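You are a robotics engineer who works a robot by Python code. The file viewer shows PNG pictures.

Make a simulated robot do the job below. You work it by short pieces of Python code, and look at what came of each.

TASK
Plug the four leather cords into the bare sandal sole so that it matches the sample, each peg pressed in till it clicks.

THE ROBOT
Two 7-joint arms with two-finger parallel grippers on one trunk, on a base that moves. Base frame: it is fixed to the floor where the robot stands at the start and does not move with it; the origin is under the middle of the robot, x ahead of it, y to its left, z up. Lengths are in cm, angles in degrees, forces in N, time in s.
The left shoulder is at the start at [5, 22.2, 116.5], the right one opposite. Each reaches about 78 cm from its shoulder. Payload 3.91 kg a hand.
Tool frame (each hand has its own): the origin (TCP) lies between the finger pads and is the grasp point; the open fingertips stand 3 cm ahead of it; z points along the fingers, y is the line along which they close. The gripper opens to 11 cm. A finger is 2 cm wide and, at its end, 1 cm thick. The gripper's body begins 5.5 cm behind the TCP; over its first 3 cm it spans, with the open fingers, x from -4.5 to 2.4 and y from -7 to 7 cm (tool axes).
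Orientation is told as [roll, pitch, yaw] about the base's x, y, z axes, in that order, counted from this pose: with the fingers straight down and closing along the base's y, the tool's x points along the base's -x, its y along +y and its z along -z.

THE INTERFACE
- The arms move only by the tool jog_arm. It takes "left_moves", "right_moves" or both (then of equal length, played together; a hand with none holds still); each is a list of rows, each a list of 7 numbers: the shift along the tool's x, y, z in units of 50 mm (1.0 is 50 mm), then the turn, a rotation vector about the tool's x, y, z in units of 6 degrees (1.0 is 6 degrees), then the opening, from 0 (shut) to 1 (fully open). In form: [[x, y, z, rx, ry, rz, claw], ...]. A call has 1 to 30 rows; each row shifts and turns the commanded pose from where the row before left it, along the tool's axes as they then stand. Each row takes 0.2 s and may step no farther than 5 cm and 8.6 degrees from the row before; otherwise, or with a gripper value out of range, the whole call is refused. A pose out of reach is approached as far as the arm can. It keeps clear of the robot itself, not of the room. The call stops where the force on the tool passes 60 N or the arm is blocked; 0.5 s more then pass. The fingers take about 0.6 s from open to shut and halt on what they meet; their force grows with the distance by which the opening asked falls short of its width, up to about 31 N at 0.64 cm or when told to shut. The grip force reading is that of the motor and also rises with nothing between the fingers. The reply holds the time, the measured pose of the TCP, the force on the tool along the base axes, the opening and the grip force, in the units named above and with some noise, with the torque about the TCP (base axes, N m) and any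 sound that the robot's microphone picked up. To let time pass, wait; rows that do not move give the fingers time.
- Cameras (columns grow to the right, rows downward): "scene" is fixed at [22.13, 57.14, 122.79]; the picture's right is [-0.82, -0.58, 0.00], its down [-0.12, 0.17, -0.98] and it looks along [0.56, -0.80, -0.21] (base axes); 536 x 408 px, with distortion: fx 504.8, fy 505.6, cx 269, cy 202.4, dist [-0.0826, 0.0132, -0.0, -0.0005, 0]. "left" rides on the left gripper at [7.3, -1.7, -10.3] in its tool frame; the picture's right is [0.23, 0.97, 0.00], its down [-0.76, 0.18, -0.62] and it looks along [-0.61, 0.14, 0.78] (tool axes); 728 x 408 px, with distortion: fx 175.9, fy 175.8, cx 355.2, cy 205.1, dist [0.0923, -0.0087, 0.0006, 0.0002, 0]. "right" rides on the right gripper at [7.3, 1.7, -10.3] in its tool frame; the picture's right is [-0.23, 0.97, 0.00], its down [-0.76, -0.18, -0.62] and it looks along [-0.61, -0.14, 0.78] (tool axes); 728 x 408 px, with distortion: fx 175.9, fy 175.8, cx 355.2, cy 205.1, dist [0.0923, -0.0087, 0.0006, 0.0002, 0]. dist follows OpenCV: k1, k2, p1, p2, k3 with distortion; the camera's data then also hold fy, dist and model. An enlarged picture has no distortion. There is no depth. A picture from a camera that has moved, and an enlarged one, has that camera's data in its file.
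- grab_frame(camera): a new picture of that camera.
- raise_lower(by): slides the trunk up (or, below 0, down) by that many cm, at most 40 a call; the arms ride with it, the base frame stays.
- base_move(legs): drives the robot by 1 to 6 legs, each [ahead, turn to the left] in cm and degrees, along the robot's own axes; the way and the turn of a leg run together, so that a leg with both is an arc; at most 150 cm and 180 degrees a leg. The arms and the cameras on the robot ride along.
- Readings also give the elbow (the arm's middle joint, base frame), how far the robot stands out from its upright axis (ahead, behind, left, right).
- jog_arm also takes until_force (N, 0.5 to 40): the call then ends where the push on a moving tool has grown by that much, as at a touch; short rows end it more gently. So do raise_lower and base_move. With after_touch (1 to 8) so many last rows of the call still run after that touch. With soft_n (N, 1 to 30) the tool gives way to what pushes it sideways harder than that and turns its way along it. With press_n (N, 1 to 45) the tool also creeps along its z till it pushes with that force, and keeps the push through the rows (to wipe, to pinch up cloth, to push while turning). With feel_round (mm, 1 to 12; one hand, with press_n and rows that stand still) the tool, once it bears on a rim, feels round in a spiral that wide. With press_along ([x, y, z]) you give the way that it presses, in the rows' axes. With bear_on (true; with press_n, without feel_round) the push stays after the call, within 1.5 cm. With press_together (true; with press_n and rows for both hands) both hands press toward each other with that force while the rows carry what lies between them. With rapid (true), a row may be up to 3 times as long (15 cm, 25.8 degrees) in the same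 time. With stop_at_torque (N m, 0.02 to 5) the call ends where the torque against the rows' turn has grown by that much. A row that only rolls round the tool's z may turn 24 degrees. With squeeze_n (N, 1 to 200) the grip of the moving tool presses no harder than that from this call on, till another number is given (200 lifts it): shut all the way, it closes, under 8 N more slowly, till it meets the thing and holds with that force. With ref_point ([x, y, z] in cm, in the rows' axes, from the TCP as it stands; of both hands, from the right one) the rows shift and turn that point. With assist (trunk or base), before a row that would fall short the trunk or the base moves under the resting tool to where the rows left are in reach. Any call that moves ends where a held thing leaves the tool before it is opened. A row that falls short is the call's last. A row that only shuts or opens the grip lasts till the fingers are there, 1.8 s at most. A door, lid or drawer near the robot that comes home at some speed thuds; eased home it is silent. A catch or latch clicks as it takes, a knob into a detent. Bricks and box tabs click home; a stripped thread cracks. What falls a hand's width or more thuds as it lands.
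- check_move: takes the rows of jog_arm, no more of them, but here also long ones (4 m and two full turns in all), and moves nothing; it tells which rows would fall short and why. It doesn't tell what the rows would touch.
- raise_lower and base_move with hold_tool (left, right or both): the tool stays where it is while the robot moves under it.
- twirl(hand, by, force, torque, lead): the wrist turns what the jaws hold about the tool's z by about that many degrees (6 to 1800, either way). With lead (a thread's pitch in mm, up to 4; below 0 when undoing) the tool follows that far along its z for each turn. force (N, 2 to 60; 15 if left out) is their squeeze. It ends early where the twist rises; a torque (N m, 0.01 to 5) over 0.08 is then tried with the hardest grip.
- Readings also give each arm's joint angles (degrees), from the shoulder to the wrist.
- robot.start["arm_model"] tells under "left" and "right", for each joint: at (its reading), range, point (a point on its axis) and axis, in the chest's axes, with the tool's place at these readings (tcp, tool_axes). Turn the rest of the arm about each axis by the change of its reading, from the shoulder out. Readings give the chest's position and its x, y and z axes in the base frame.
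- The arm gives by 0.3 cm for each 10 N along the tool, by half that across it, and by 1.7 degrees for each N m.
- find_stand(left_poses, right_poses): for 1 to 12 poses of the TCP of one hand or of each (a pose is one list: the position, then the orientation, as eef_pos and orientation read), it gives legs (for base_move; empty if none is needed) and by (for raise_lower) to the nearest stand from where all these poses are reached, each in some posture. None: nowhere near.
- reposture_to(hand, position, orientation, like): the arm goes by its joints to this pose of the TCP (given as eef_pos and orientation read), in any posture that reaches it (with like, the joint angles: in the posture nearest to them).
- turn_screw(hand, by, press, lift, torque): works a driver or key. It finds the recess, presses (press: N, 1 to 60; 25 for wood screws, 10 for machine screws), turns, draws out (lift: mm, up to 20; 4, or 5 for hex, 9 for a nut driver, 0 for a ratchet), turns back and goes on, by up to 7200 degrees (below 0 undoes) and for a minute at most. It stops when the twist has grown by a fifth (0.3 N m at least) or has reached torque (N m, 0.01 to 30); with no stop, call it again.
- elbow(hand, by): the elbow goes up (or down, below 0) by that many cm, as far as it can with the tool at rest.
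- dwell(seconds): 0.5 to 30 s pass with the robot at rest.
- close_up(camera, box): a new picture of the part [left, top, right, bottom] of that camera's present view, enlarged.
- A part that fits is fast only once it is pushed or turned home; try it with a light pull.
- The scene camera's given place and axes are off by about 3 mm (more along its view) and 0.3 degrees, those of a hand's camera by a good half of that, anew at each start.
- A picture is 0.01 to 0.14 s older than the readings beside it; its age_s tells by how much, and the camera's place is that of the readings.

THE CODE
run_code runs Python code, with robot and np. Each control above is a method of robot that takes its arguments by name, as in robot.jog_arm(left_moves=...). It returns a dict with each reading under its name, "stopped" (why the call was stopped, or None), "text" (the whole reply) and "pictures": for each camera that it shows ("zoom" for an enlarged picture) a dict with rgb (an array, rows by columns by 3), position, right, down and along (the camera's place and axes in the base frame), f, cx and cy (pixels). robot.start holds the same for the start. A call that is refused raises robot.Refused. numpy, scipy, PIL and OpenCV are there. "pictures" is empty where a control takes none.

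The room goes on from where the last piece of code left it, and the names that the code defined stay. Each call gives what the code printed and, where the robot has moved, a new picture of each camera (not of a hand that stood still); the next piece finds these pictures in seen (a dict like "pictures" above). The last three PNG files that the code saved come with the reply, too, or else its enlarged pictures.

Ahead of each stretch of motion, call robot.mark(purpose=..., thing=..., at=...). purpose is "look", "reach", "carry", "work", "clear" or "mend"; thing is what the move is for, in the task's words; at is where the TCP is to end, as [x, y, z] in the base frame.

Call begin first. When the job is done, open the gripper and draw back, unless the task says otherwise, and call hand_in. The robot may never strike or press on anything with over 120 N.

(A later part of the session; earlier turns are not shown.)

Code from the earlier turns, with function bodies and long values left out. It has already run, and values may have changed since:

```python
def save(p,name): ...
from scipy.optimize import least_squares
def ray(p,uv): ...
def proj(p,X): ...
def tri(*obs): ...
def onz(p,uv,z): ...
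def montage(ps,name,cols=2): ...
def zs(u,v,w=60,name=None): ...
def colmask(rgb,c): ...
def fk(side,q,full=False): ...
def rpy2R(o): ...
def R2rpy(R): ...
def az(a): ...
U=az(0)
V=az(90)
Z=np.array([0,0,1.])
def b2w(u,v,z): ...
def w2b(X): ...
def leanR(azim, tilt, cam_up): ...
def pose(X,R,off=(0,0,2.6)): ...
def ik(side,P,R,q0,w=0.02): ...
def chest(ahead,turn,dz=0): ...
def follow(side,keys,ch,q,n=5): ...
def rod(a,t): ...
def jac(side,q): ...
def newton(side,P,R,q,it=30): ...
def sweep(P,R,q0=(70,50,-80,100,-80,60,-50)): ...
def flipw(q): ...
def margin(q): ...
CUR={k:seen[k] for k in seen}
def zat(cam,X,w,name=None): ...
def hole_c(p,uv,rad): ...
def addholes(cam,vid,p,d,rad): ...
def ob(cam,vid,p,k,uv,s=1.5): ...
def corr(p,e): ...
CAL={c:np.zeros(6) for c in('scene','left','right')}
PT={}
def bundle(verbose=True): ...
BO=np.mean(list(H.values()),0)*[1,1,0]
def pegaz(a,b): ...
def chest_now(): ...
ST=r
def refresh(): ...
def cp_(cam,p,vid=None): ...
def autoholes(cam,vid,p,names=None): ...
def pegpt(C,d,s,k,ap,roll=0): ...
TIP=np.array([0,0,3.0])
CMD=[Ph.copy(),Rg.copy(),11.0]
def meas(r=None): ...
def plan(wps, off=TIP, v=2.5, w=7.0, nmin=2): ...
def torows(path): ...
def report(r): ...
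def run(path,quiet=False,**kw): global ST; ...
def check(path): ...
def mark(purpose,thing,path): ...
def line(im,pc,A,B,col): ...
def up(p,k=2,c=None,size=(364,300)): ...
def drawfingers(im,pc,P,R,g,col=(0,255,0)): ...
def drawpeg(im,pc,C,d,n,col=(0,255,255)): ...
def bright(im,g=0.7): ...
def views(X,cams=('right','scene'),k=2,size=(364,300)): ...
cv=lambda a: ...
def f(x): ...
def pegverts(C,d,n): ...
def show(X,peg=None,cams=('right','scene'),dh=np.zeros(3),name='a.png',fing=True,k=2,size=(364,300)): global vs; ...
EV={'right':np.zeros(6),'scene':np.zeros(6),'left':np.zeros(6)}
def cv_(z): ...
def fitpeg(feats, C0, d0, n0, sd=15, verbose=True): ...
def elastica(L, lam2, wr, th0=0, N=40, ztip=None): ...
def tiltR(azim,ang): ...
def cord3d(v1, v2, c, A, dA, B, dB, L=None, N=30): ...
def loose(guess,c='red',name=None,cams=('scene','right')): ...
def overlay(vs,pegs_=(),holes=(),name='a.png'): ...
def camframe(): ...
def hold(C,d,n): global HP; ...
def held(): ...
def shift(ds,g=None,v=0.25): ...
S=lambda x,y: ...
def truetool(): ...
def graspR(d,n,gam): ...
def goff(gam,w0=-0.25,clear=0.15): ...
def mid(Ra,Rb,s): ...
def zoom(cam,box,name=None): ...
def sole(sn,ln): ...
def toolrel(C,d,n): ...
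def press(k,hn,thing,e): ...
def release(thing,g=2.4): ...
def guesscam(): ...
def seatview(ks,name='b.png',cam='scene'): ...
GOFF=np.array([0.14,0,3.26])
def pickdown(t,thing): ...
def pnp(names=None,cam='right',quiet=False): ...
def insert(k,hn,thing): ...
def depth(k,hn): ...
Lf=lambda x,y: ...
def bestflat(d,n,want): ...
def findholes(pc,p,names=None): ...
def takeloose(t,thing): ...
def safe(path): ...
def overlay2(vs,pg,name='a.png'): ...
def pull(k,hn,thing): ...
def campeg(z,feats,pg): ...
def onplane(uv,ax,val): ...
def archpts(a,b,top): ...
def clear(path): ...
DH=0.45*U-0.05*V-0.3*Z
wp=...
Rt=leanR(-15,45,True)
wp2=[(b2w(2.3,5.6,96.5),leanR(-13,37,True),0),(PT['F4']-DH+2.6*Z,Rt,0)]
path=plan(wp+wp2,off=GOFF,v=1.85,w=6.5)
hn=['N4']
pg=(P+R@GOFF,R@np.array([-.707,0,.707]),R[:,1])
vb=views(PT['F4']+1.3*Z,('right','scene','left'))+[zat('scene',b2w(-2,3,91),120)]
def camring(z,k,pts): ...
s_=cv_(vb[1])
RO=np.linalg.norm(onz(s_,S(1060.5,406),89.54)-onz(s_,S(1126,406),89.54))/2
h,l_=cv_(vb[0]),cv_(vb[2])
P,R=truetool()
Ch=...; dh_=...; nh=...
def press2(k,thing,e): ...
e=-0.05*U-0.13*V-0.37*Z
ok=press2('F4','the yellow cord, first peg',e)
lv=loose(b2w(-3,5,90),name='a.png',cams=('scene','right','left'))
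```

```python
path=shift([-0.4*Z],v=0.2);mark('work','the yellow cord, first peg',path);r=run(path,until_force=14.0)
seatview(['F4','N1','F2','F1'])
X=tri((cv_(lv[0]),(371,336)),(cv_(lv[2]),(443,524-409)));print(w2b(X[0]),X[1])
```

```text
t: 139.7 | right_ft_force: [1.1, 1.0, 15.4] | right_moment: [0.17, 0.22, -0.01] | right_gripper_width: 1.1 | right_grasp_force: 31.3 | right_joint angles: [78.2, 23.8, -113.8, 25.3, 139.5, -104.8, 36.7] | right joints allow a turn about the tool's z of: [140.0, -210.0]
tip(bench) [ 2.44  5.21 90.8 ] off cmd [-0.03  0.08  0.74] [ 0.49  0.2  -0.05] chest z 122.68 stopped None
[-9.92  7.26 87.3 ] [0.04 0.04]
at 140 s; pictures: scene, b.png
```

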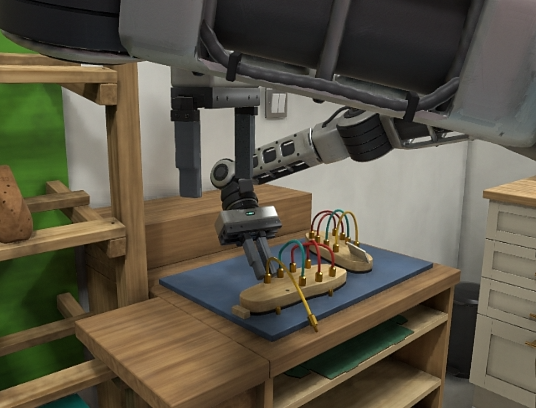

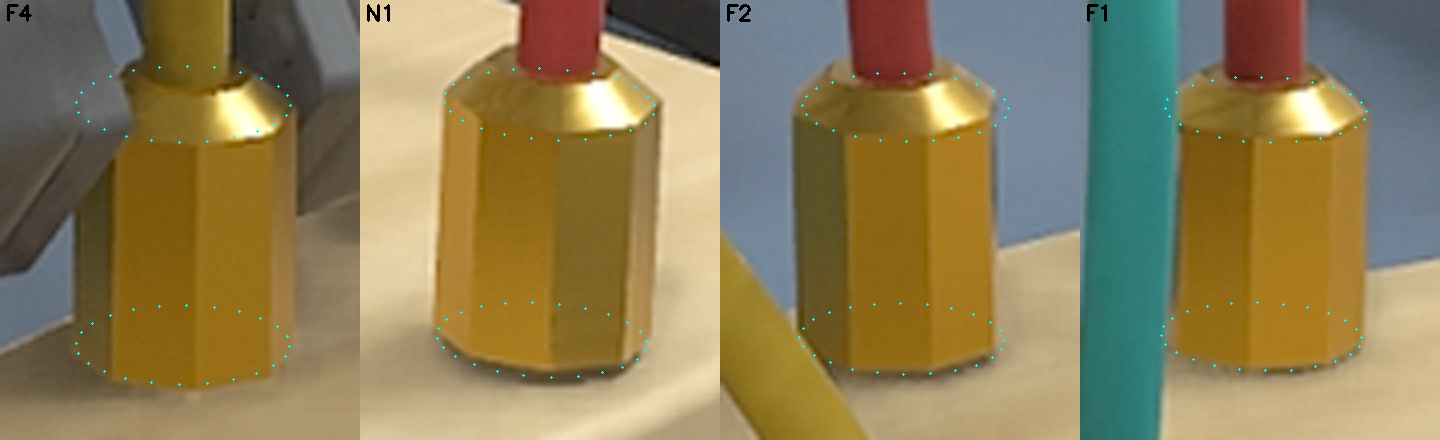

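```python
def pull0(thing):
    fz=ST['right_ft_force'][2];dz=0.5*(meas()[0][2]-CMD[0][2]+0.05*fz)
    path=shift([(dz+0.16)*Z],v=0.25);path+=[path[-1]]*2;mark('work',thing+' (light pull)',path);r=run(path,quiet=True)
    print('pull',r.get('right_mean force'),r.get('heard'))
pull0('the yellow cord, first peg')
release('the yellow cord, first peg',2.0)
CORN=np.array([-0.95,0,2.95]);Rp=leanR(-8,45,True);DH=0.41*U+0.0*V-0.38*Z
t0=CMD[0]+CMD[1]@CORN
def pre(k,la_,back): return PT[k]-DH+2.2*Z+back*az(la_)
path=plan([(t0+2.0*az(-15)+1.5*Z,CMD[1],2.0),(pre('F3',-8,3.2),Rp,1.4),(pre('F2',-8,2.1),Rp,0.85)],off=CORN,v=1.2)
assert clear([(p+DH,R,g) for p,R,g in path])>0.2
safe(path);mark('reach','the far peg of the lower red cord',path);r=run(path)
def guesscam(d=(0.22,0.12,-0.07)):
    p=CUR['right']=robot.grab_frame(camera='right')['pictures']['right'];C=np.column_stack([p['right'],p['down'],p['along']])
    EV['right']=np.r_[C.T@(d[0]*U+d[1]*V+d[2]*Z),0,0,0]
guesscam((0.44,0.07,-0.02))
FL={'F2':40,'F1':-30,'N1':200,'N2':160,'F3':-7,'N3':180,'F4':-15}
def seated(k,gap=0.03): return (PT[k]+(0.75+gap)*Z,-Z,az(FL[k]+90))
vb=views(PT['F2']+1.8*Z+.5*U,('right','scene'));overlay2(vb,seated('F2'));seatview(['F4'])
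```

```text
pull [1.14, 3.01, -2.24] None
clearance [0.9, 1.3, 0.9, 0.8, 1.3, 1.3, 0.8, 0.5, 0.5]
Traceback (most recent call last):
  File "code75", line 13, in <module>
    safe(path);mark('reach','the far peg of the lower red cord',path);r=run(path)
    ~~~~^^^^^^
  File "code58", line 9, in safe
    st=max(1,int(np.ceil(len(path)/30)));c=robot.check_move(right_moves=torows(path[::-1][::st][::-1]))['text'];assert c.startswith('every'),c
                                                                                                                       ~~~~~~~~~~~~^^^^^^^^^
AssertionError: right hand would fall short: row 2, 3, 5 (row 2: joint 4, 6 at its end (1 is at the shoulder); short by 0.3 cm and 0.0 degrees; another posture of the arm reaches the last pose; with assist the robot looks for a place from which the rows are in reach)
at 142 s; pictures: scene, right
```

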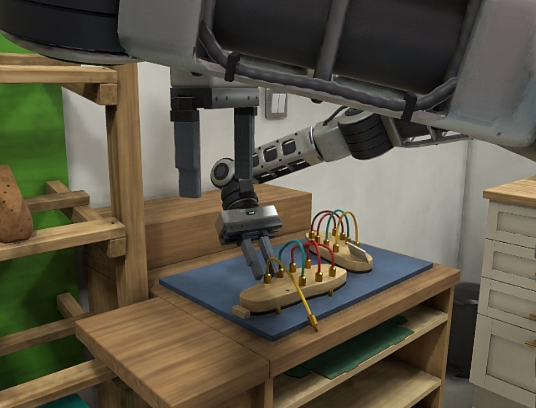

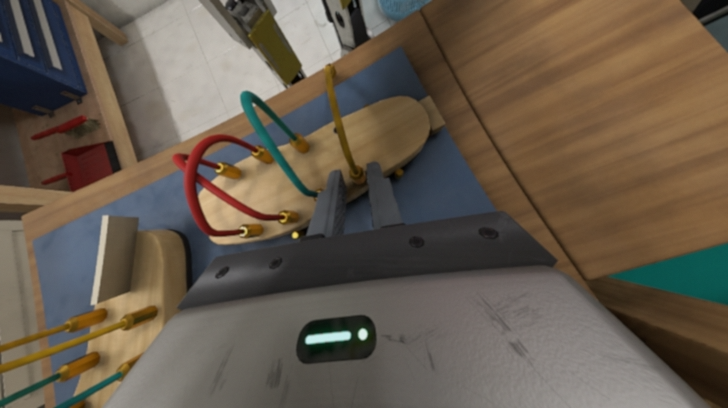

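```python
Rp=leanR(-8,30,True)
path=plan([(t0+2.3*az(-15)+1.5*Z,leanR(-15,35,True),2.0),(pre('F3',-8,3.4),Rp,1.4),(pre('F2',-8,2.5),Rp,0.85)],off=CORN,v=1.2,w=5)
assert clear([(p+DH,R,g) for p,R,g in path])>0.2
safe(path);mark('reach','the far peg of the lower red cord',path);r=run(path)
def guesscam(d=(0.22,0.12,-0.07)):
    p=CUR['right']=robot.grab_frame(camera='right')['pictures']['right'];C=np.column_stack([p['right'],p['down'],p['along']])
    EV['right']=np.r_[C.T@(d[0]*U+d[1]*V+d[2]*Z),0,0,0]
guesscam((0.44,0.07,-0.02))
FL={'F2':40,'F1':-30,'N1':200,'N2':160,'F3':-7,'N3':180,'F4':-15}
def seated(k,gap=0.03): return (PT[k]+(0.75+gap)*Z,-Z,az(FL[k]+90))
vb=views(PT['F2']+1.8*Z+.5*U,('right','scene'));overlay2(vb,seated('F2'));seatview(['F4'])
```

```text
clearance [0.9, 1.3, 1.0, 0.7, 1.2, 1.3, 0.8, 0.6, 0.7]
t: 144.2 | right_ft_force: [1.4, -0.1, 0.3] | right_moment: [-0.02, -0.01, 0.0] | right_gripper_width: 0.95 | right_grasp_force: 0.0 | right_joint angles: [91.9, 41.5, -121.2, 55.0, 128.9, -90.3, 37.2] | right joints allow a turn about the tool's z of: [140.0, -210.0]
tip(bench) [ 4.53 -2.48 92.45] off cmd [-0.14 -0.25 -0.11] [ 0.15  0.16 -0.15] chest z 122.53 stopped None
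at 144 s; pictures: scene, right, a.png, b.png
```

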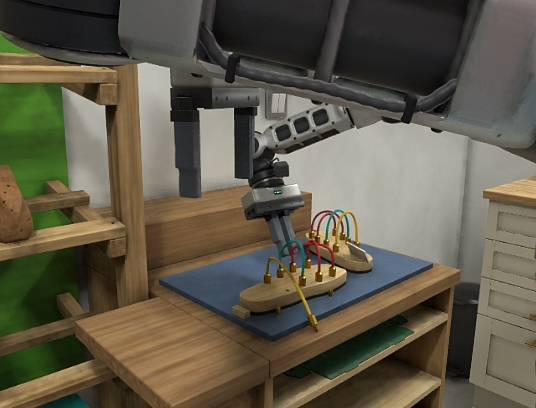

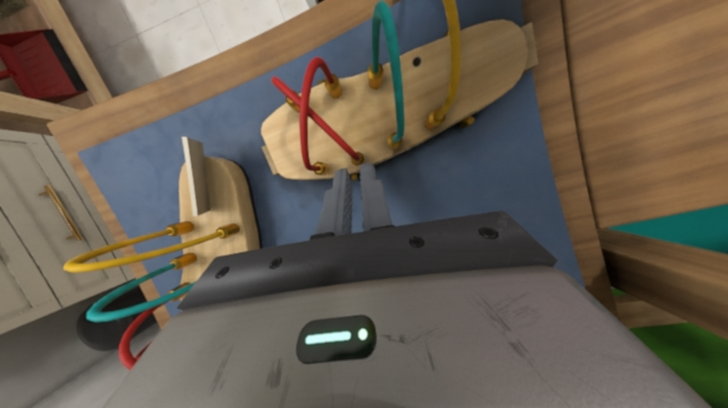

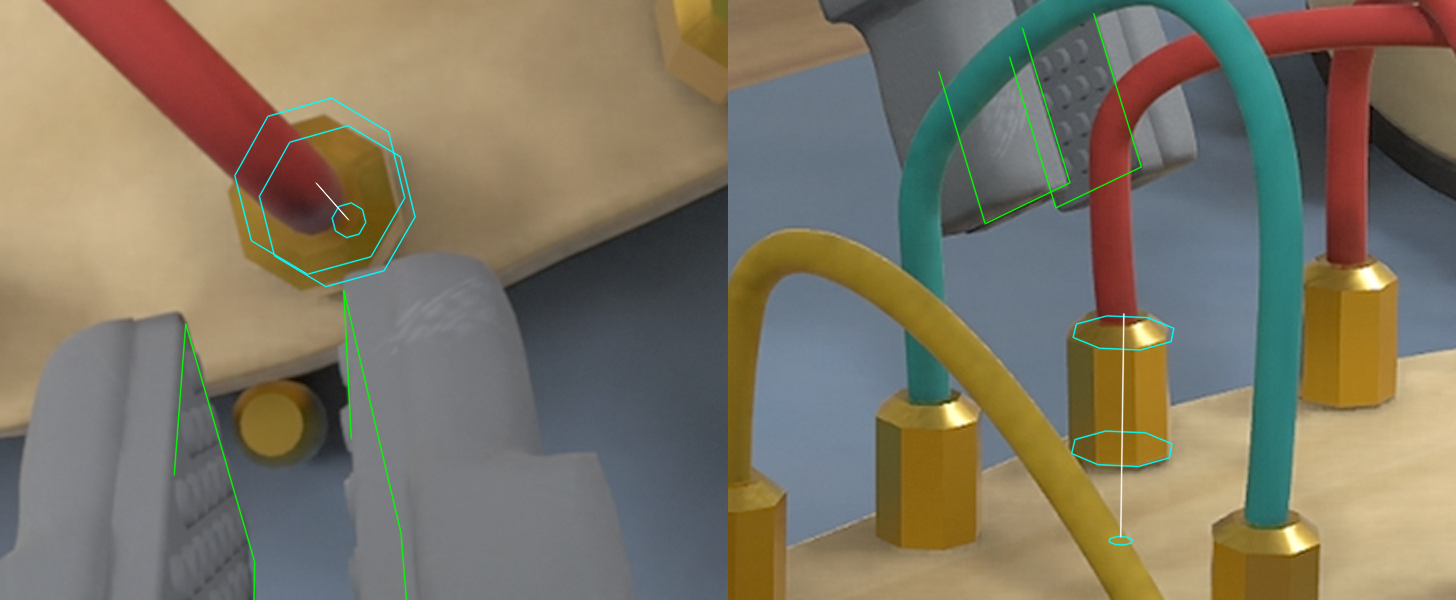

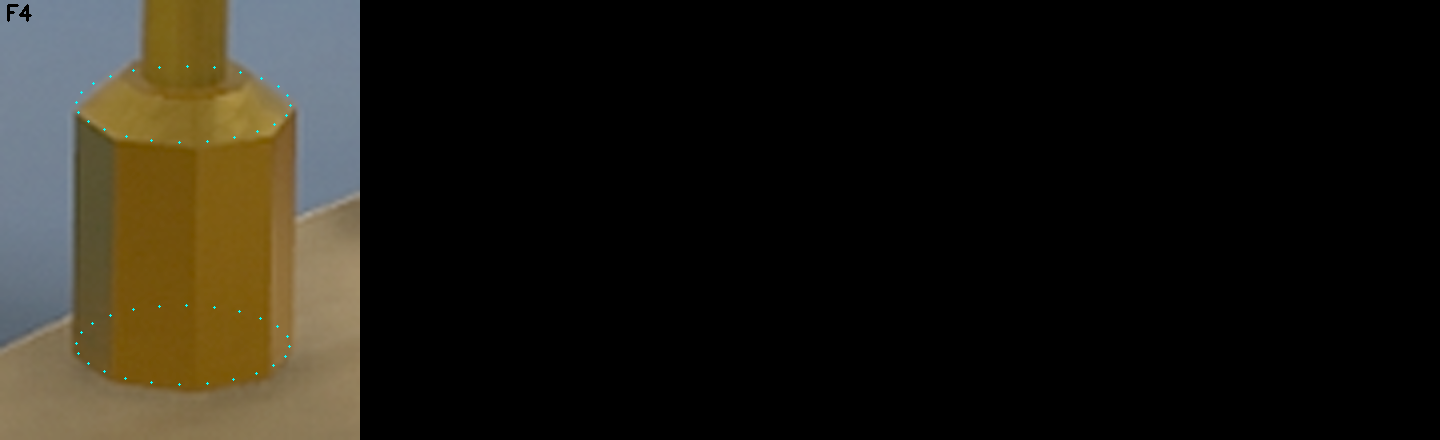

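```python
campeg(vb[0],[('r',(323,114),(331,98)),('r',(381,146)),('r',(364,272)),('r',(301,290)),('r',(243,256)),('r',(228,191))],seated('F2'))
def toppress(k,la_,thing,corn=CORN):
    P,R=truetool();e=PT[k]+2.15*Z+0.15*az(la_)-(P+R@corn);d=az(la_);print('to go',w2b(BO+e))
    al=e@d;lat=e-al*d
    path=plan([(CMD[0]+lat+0.15*al*d,CMD[1],CMD[2]),(CMD[0]+e,CMD[1],CMD[2])],off=np.zeros(3),v=0.45)
    path+=[(path[-1][0]-0.1*Z,CMD[1],0.6)]
    mark('reach',thing,path);r=run(path,until_force=4.0);assert not r['stopped']
def topdown(thing):
    path=shift([-1.25*Z],v=0.17);mark('work',thing+' (press it flush)',path);r=run(path,until_force=19.0)
toppress('F2',-8,'the far peg of the lower red cord')
guesscam((0.44,0.07,-0.02));vb=views(PT['F2']+1.8*Z,('right','scene','left'));overlay(vb)
```

```text
cam shift [ 0.36  0.15 -0.04] [ 1. -1. -0.  1. -1. -0. -1. -1.  1. -0. -1. -0.]
to go [-2.3   0.66 -0.13]
t: 146.5 | right_ft_force: [0.0, -0.1, 1.2] | right_moment: [0.05, 0.0, -0.01] | right_gripper_width: 0.63 | right_grasp_force: 1.6 | right_joint angles: [94.3, 44.0, -123.3, 64.0, 129.1, -86.2, 41.7] | right joints allow a turn about the tool's z of: [130.0, -220.0]
tip(bench) [ 2.26 -1.71 92.3 ] off cmd [-0.08 -0.15 -0.02] [ 0.03  0.09 -0.1 ] chest z 122.75 stopped None
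at 147 s; pictures: scene, right, a.png
```

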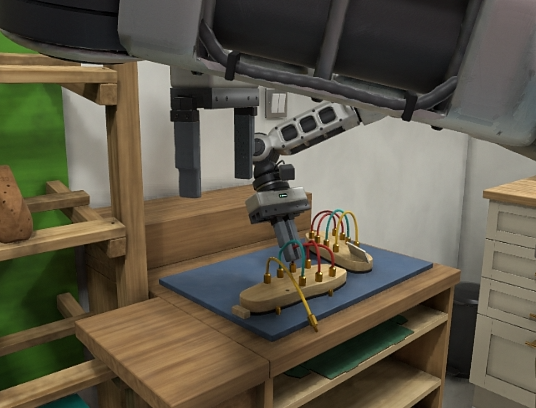

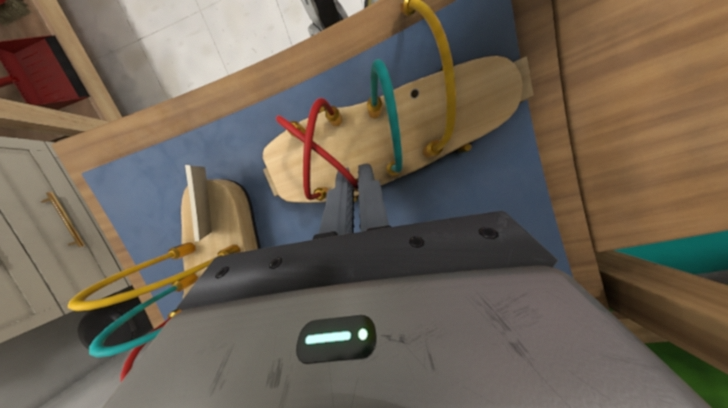

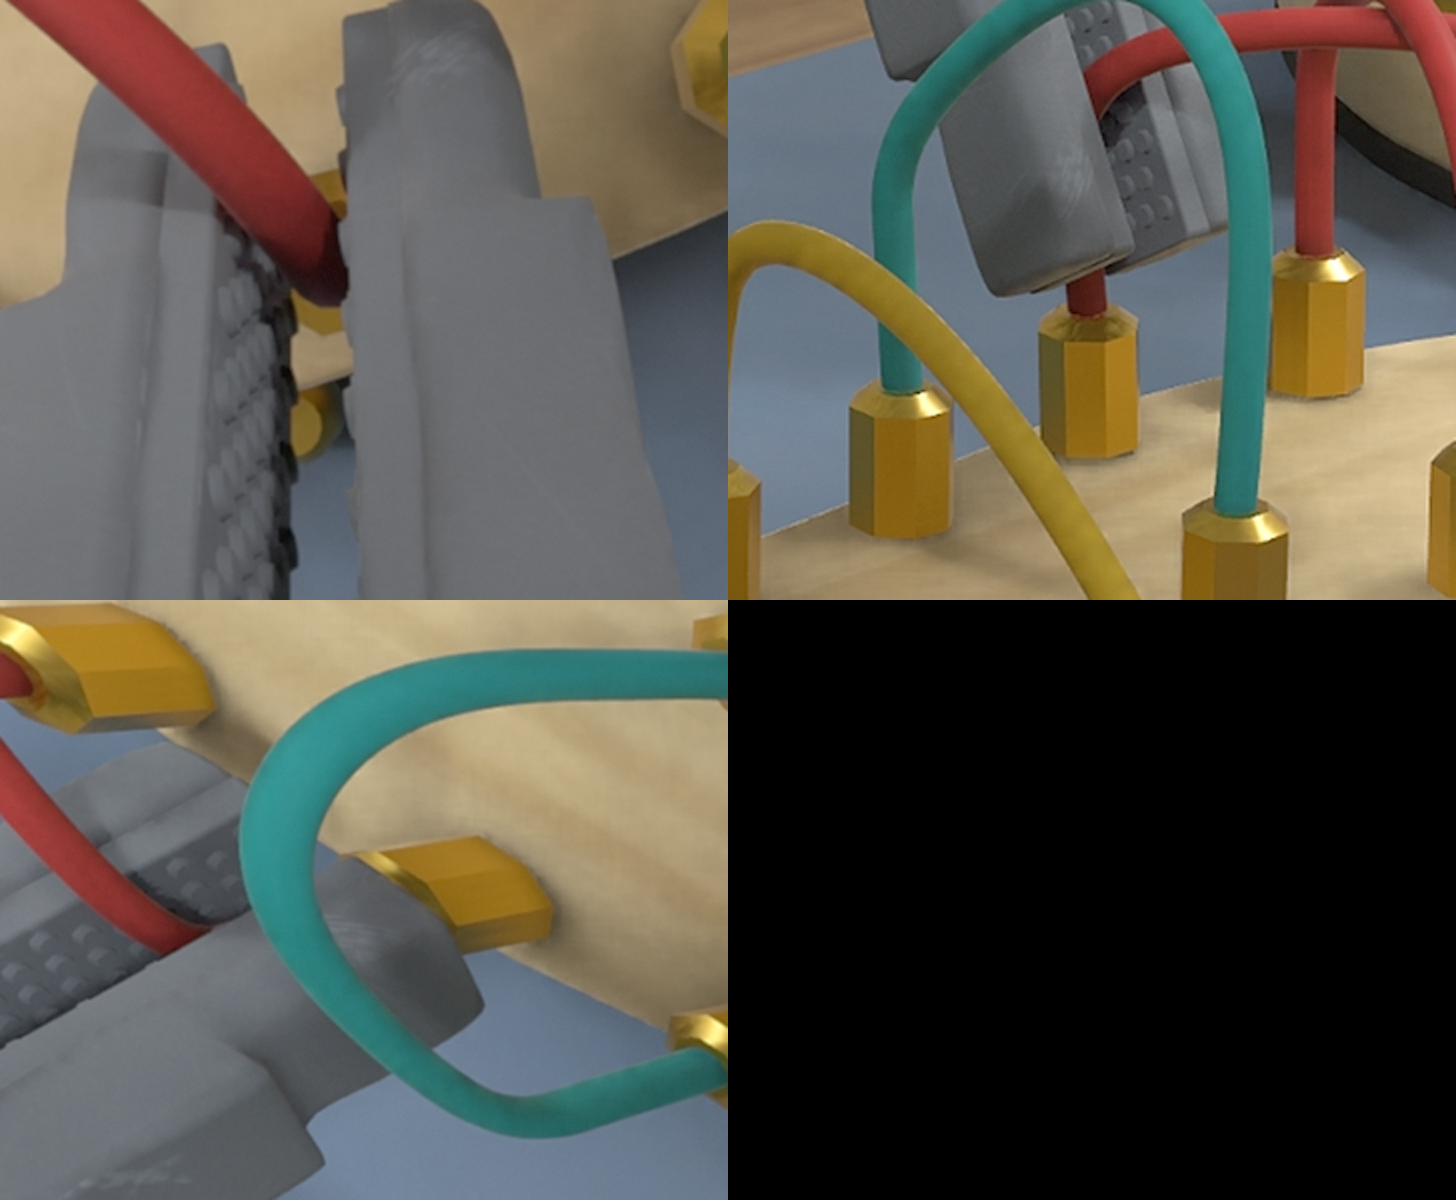

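```python
def topdown(thing,g=0.82,dz=1.25):
    path=[(CMD[0].copy(),CMD[1],g)] if abs(CMD[2]-g)>0.1 else []
    path+=[(p,R,g if path else CMD[2]) for p,R,_ in shift([-dz*Z],v=0.17)]
    mark('work',thing+' (press it flush)',path);return run(path,until_force=19.0)
r=topdown('the far peg of the lower red cord')
vb=views(PT['F2']+1.8*Z,('right','scene'));overlay(vb);seatview(['F2','F1'])
```

```text
t: 149.1 | right_ft_force: [-0.7, -1.6, 3.5] | right_moment: [-0.05, 0.03, 0.01] | right_gripper_width: 0.92 | right_grasp_force: 0.9 | right_joint angles: [93.3, 43.5, -122.6, 62.9, 128.7, -86.5, 41.4] | right joints allow a turn about the tool's z of: [130.0, -220.0] | stopped in row 10 (right hand): the force on the tool changed by as much as was asked; the commanded pose now lies on the row's line, as far along as the tool got
tip(bench) [ 2.39 -1.54 92.04] off cmd [0. 0. 0.] [ 0.07  0.19 -0.2 ] chest z 122.73 stopped stopped in row 10 (right hand): the force on the tool changed by as much as was asked; the commanded pose now lies on the row's line, as far along as the tool got
at 149 s; pictures: scene, right, a.png, b.png
```

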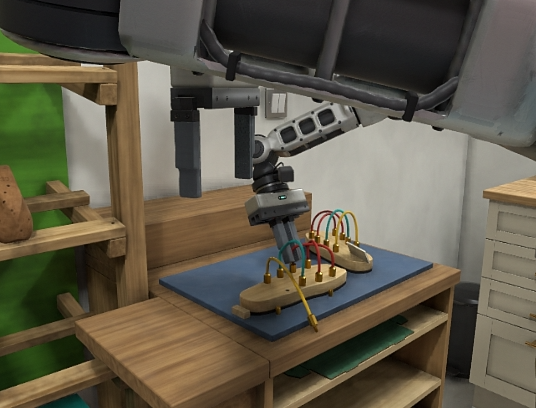

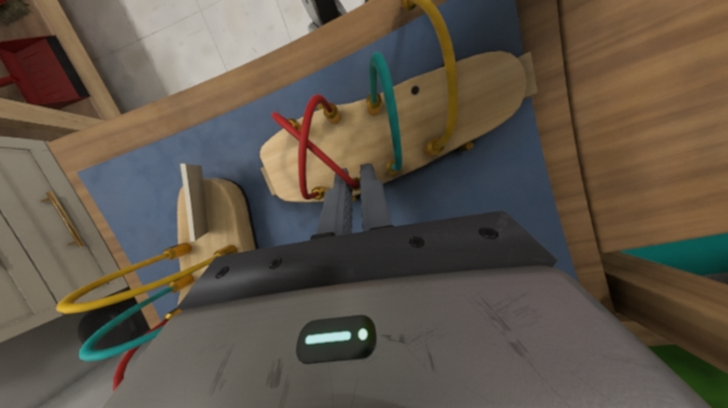

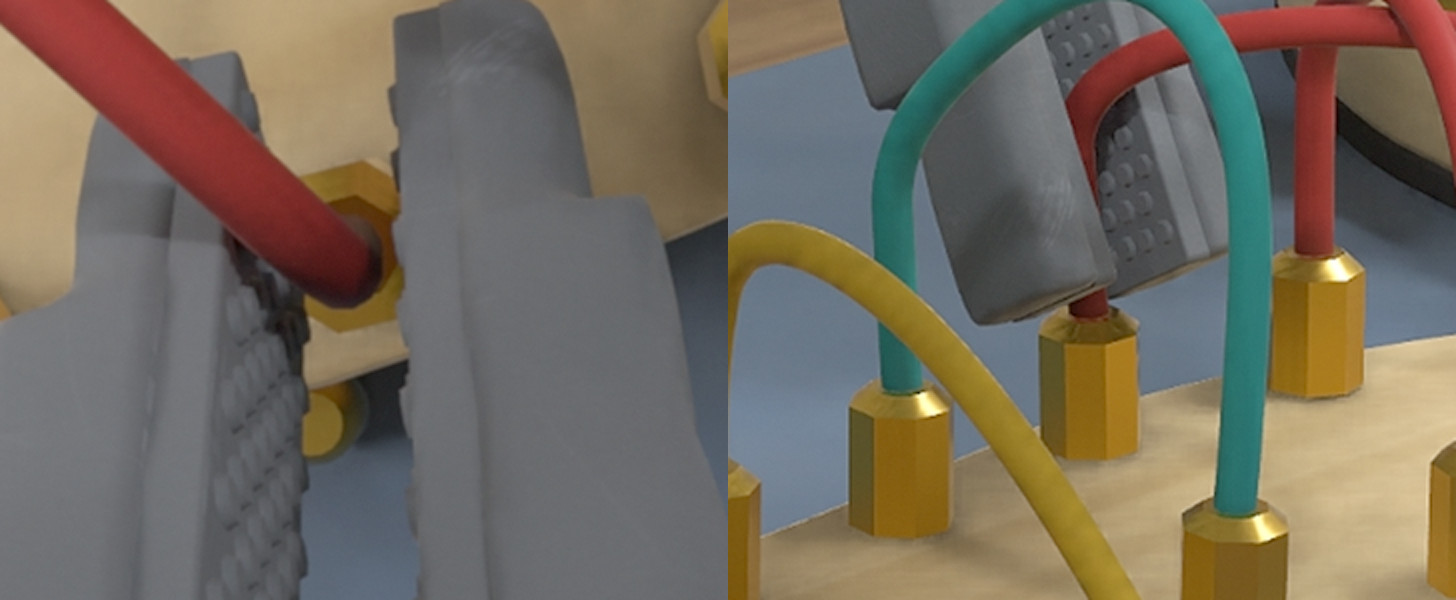

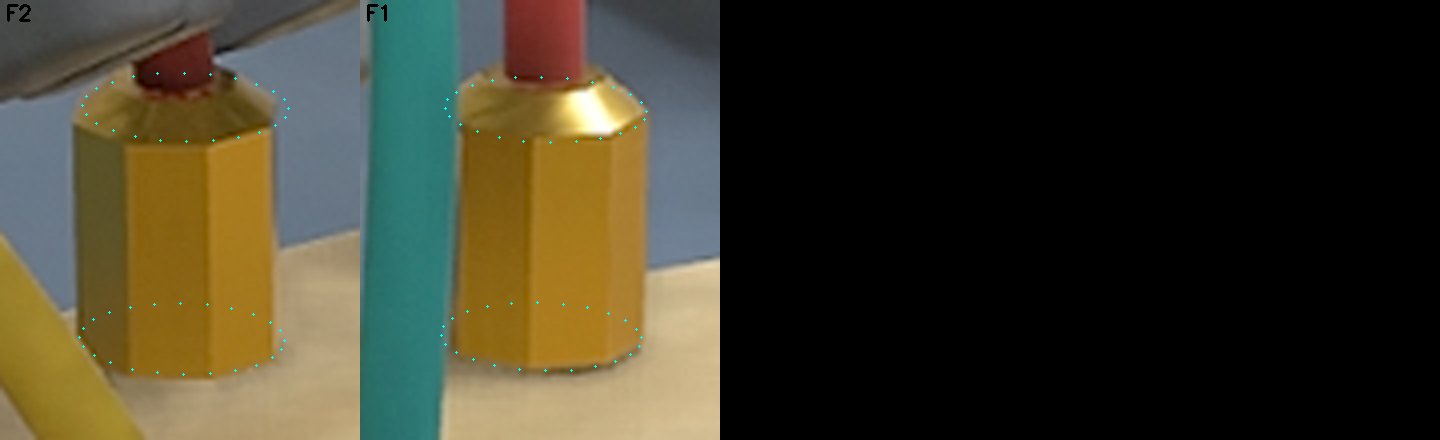

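```python
Rp=leanR(-26,30,True);DH=0.36*U+0.15*V-0.2*Z
t0=CMD[0]+CMD[1]@CORN
path=plan([(t0+0.4*Z+0.4*az(-8),CMD[1],0.9),(t0+0.4*Z+2.7*az(-8),CMD[1],0.9),(pre('F1',-26,2.6),Rp,0.9)],off=CORN,v=0.9,w=5)
clear([(p+DH,R,g) for p,R,g in path])
safe(path);mark('reach','the far peg of the upper red cord',path);r=run(path)
guesscam((0.40,0.1,-0.03))
vb=views(PT['F1']+1.8*Z+.5*U,('right','scene'));overlay2(vb,seated('F1'))
```

```text
clearance [-0.2, -0.2, 0.4, 0.9, 1.1, 1.2, 1.1, 0.6, 0.6, 0.8]
t: 151.5 | right_ft_force: [-0.5, 0.1, -0.5] | right_moment: [0.0, 0.0, -0.02] | right_gripper_width: 0.91 | right_grasp_force: 0.0 | right_joint angles: [92.8, 53.4, -120.9, 62.7, 130.0, -84.4, 49.0] | right joints allow a turn about the tool's z of: [130.0, -220.0]
tip(bench) [ 4.02 -6.81 92.21] off cmd [-0.25 -0.25 -0.16] [-0.07  0.05  0.05] chest z 122.75 stopped None
at 151 s; pictures: scene, right, a.png
```

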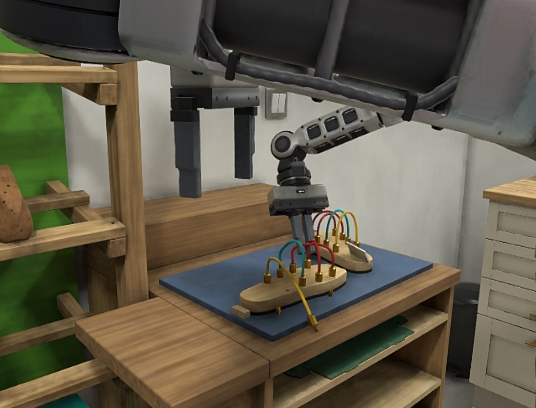

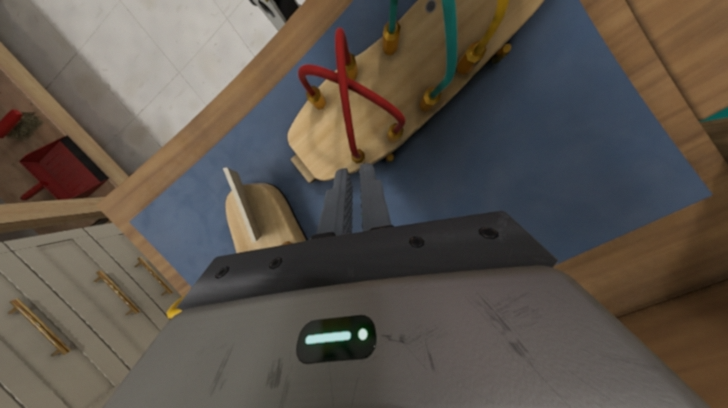

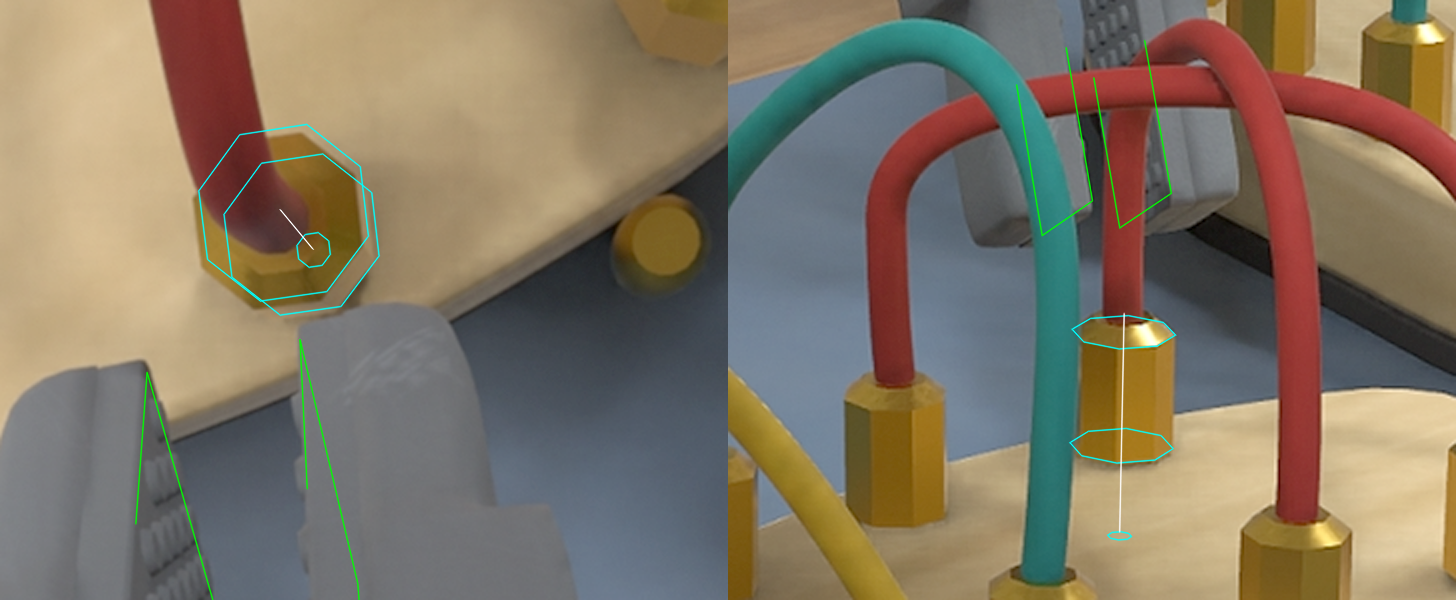

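```python
campeg(vb[0],[('r',(302,132),(307,124)),('r',(356,174)),('r',(323,298)),('r',(256,308)),('r',(202,267)),('r',(194,198))],seated('F1'))
def toppress(k,la_,thing,corn=CORN):
    P,R=truetool();e=PT[k]+2.15*Z+0.15*az(la_)-(P+R@corn);d=az(la_);print('to go',w2b(BO+e))
    al=e@d;lat=e-al*d
    path=plan([(CMD[0]+lat+0.15*al*d,CMD[1],CMD[2]),(CMD[0]+e,CMD[1],CMD[2])],off=np.zeros(3),v=0.45)
    mark('reach',thing,path);r=run(path,until_force=4.0,quiet=True);assert not r['stopped']
    return topdown(thing,g=CMD[2],dz=1.3)
r=toppress('F1',-26,'the far peg of the upper red cord')
seatview(['F1','F2','F3','F4'])
vb=views(X[0],('scene','left'));overlay(vb)
```

```text
cam shift [ 0.38  0.15 -0.04] [ 0. -0. -0. -0. -1.  1. -0.  0.  1. -0.  0. -0.]
to go [-2.08  1.51  0.15]
t: 155.8 | right_ft_force: [0.6, -1.4, 3.0] | right_moment: [-0.01, 0.0, -0.02] | right_gripper_width: 0.92 | right_grasp_force: 0.5 | right_joint angles: [93.2, 55.2, -119.9, 69.9, 128.3, -81.8, 53.7] | right joints allow a turn about the tool's z of: [120.0, -230.0] | stopped in row 9 (right hand): the force on the tool changed by as much as was asked; the commanded pose now lies on the row's line, as far along as the tool got
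tip(bench) [ 2.11 -5.15 91.93] off cmd [0. 0. 0.] [-0.01  0.13  0.25] chest z 122.74 stopped stopped in row 9 (right hand): the force on the tool changed by as much as was asked; the commanded pose now lies on the row's line, as far along as the tool got
at 156 s; pictures: scene, right, b.png, a.png
```

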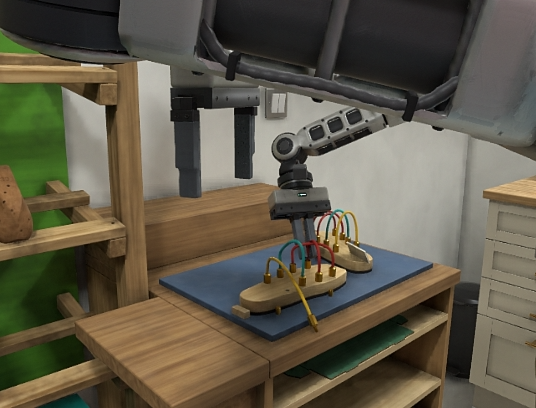

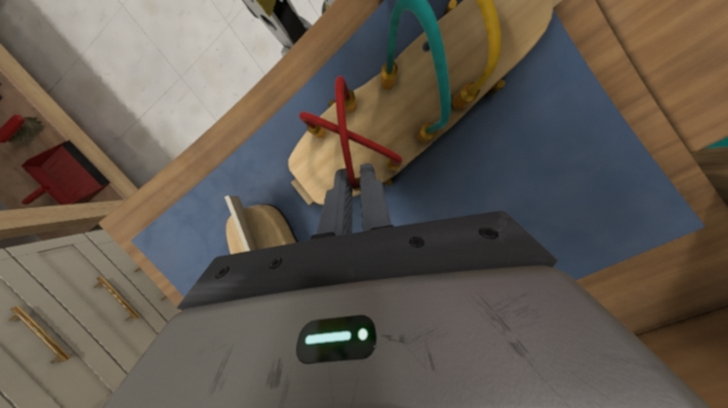

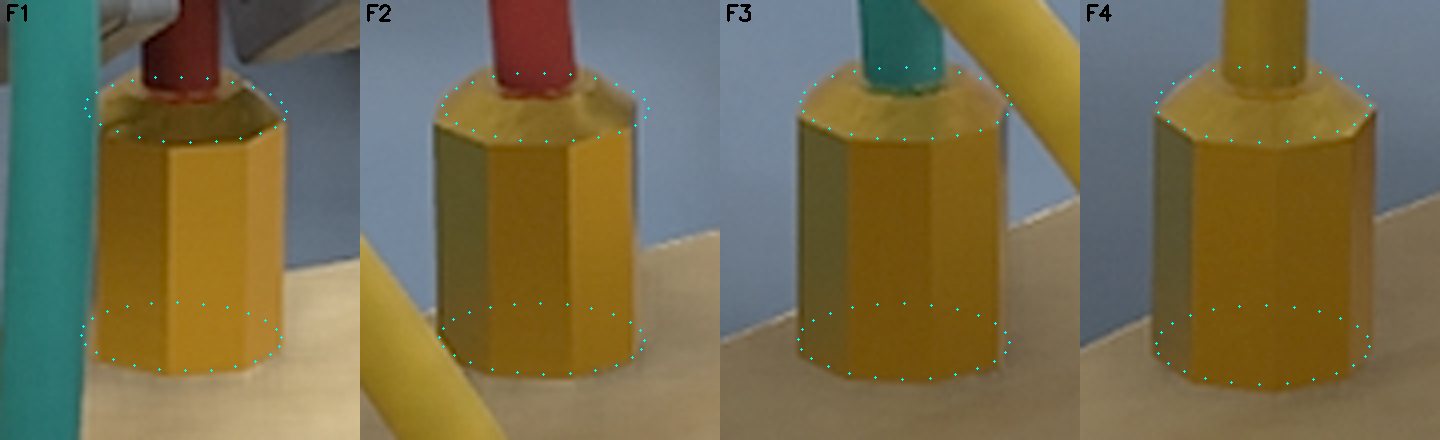

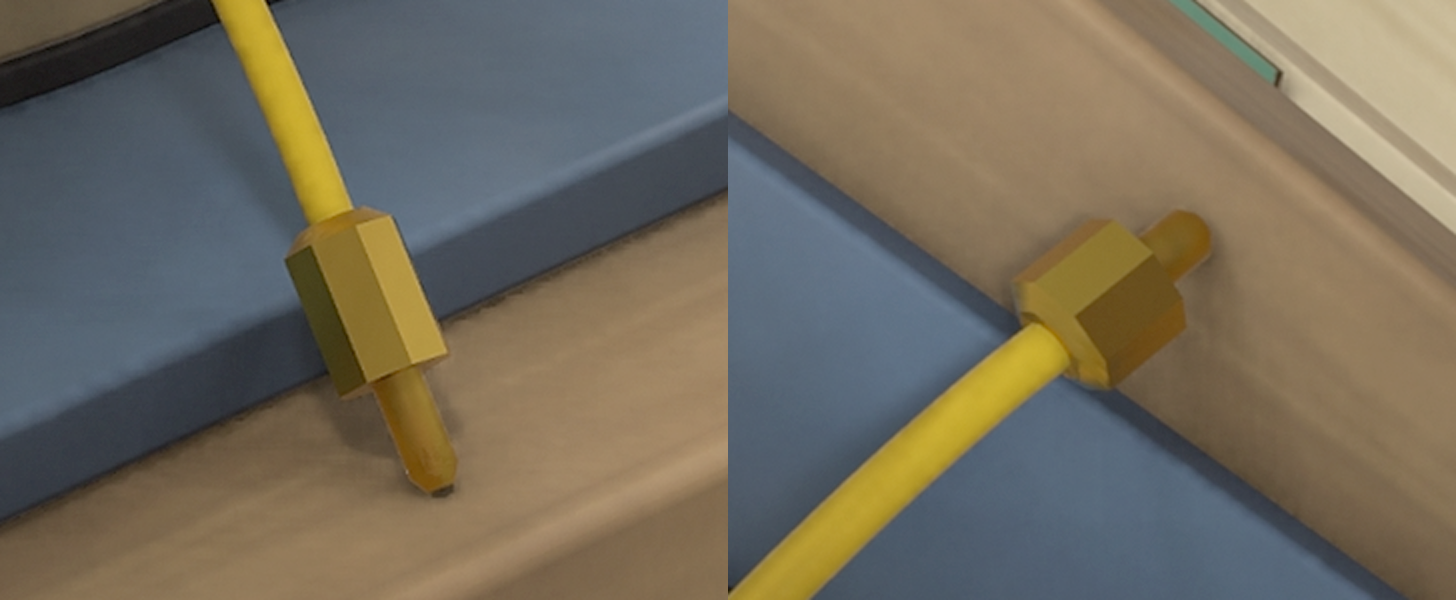

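```python
s_,l_=cv_(vb[0]),cv_(vb[1])
Cl,dl,nl=fitpeg([(s_,'f',p) for p in((448,353),(412,364),(366,383),(341,399))]+[(s_,'r',p) for p in((392,215),(356,225),(311,245),(285,261))]+[(s_,1.95,(441,490))]+[(l_,'r',S(*p)) for p in((1031,280),(1074,316),(1107,364),(1113,390))]+[(l_,'f',S(*p)) for p in((1113,219),(1154,255),(1184,300),(1186,328))],X[0],az(170)*.6-Z*.8,az(80))
nl=bestflat(dl,nl,az(82));print(w2b(BO+nl))
CORN2=np.array([0.95,0,2.95]);Rp=leanR(205,22,False);DH=0.25*U+0.05*V-0.15*Z
t0=CMD[0]+CMD[1]@TIP;tE=pre('N1',205,2.9)+Rp@(TIP-CORN2)
path=plan([(t0+0.4*Z+0.4*az(-26),CMD[1],0.9),(t0+0.5*Z+2.5*az(-26),CMD[1],0.9),(b2w(2.5,-9.3,92.8),mid(CMD[1],Rp,.25),0.9),(b2w(-3,-9.5,92.6),mid(CMD[1],Rp,.75),0.9),(tE,Rp,0.9)],v=1.2,w=6.5)
clear([(p+DH,R,g) for p,R,g in path])
safe(path);mark('reach','the near peg of the lower red cord',path);r=run(path)
guesscam((0.22,0.12,-0.05))
vb=views(PT['N1']+1.5*Z-.3*U,('right','scene'));overlay2(vb,seated('N1',0.06))
```

```text
peg centre [-9.93  7.29 87.25] tip [-11.12   7.44  85.72] dir [-0.61  0.07 -0.79] azim 173.0 from vertical 38.0 roll -4.1 res [-1.  1. -3. -0. -1. -1.  0. -1. -1.  3. -3.  1. -2. -1.  1.  1. -4. -4.  5.  2.  1. -2. -0. -5. -2. -1.  1. -0. -2. -4. -2. -4. -0. -2.]
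[0.06 1.   0.04]
clearance [0.2, 0.0, 0.7, 0.6, 1.1, 1.8, 2.0, 2.3, 2.5, 2.3, 2.1, 1.6, 0.7, 0.7, 0.9]
t: 159.3 | right_ft_force: [-0.1, 1.3, -0.7] | right_moment: [0.06, -0.01, -0.01] | right_gripper_width: 0.91 | right_grasp_force: 0.1 | right_joint angles: [98.4, 87.2, -124.1, 135.1, 51.7, -58.9, 58.1] | right joints allow a turn about the tool's z of: [110.0, -230.0]
tip(bench) [-5.41 -6.39 92.04] off cmd [-0.2   0.14 -0.16] [-0.18 -0.04  0.03] chest z 122.75 stopped None
at 159 s; pictures: scene, right, a.png
```

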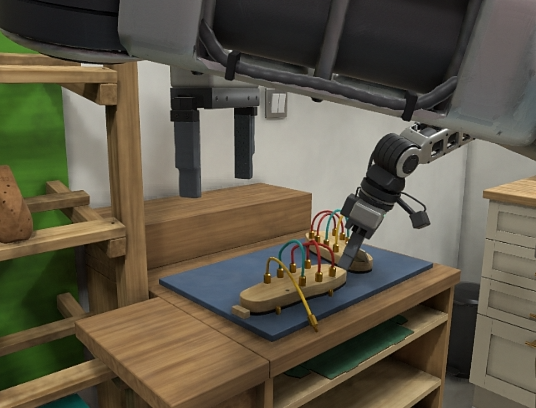

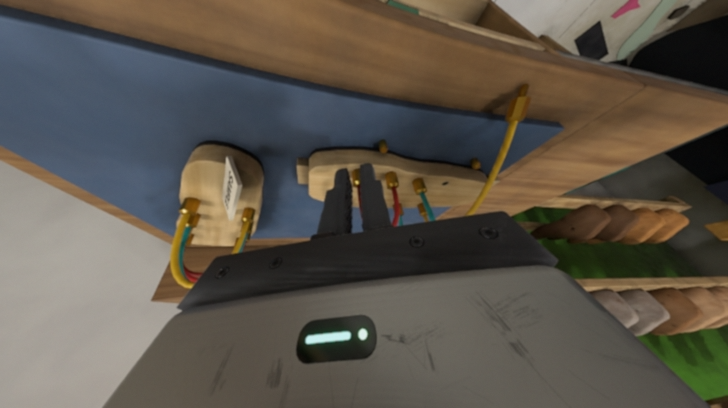

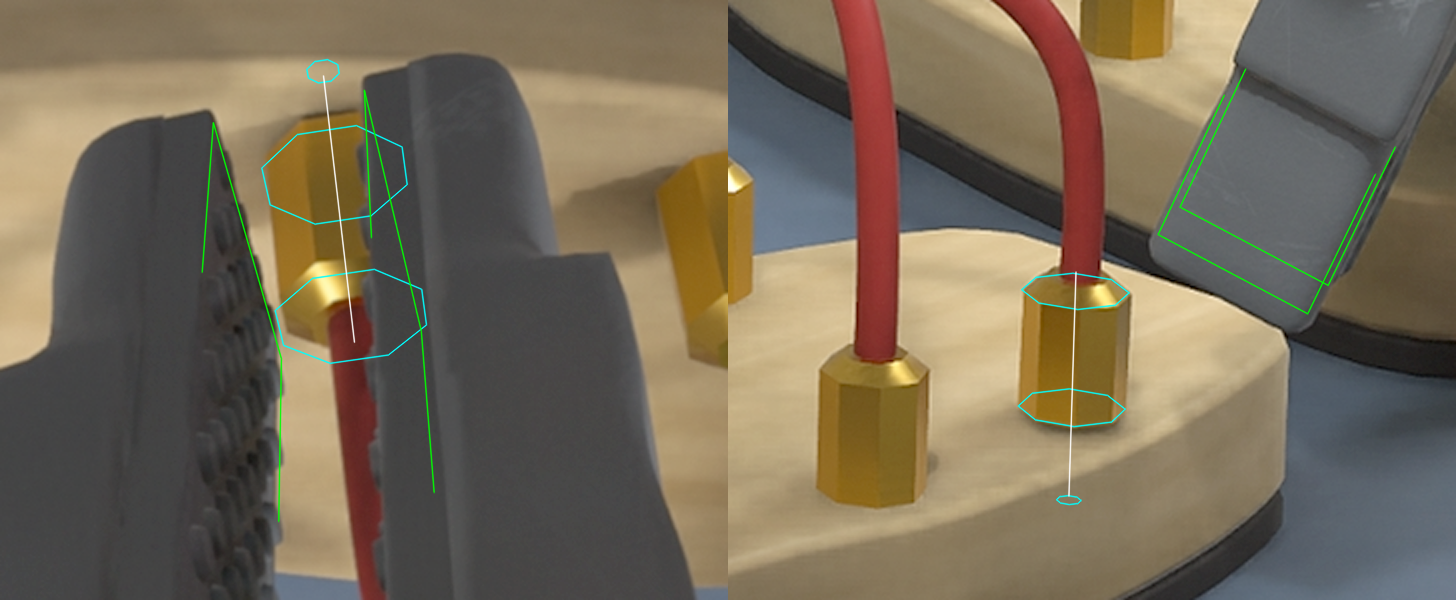

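```python
campeg(vb[0],[('f',(303,119),(297,134)),('f',(268,155)),('r',(316,262)),('r',(277,303))],seated('N1',0.06))
r=toppress('N1',205,'the near peg of the lower red cord',CORN2)
seatview(['N1','N2','N3']);vb=views(PT['N1']+1.2*Z,('right','scene'));overlay(vb)
```

```text
cam shift [ 0.34  0.12 -0.04] [-1.  2. -2. -0.  1.  3.  2. -5.]
to go [2.49 1.1  0.16]
t: 163.8 | right_ft_force: [-1.0, 0.0, 2.4] | right_moment: [0.0, -0.02, 0.0] | right_gripper_width: 0.91 | right_grasp_force: 0.3 | right_joint angles: [97.3, 82.1, -122.1, 129.7, 54.2, -57.3, 58.0] | right joints allow a turn about the tool's z of: [110.0, -230.0] | stopped in row 9 (right hand): the force on the tool changed by as much as was asked; the commanded pose now lies on the row's line, as far along as the tool got
tip(bench) [-2.85 -5.27 91.87] off cmd [0. 0. 0.] [-0.29 -0.38 -0.05] chest z 122.73 stopped stopped in row 9 (right hand): the force on the tool changed by as much as was asked; the commanded pose now lies on the row's line, as far along as the tool got
at 164 s; pictures: scene, right, b.png, a.png
```

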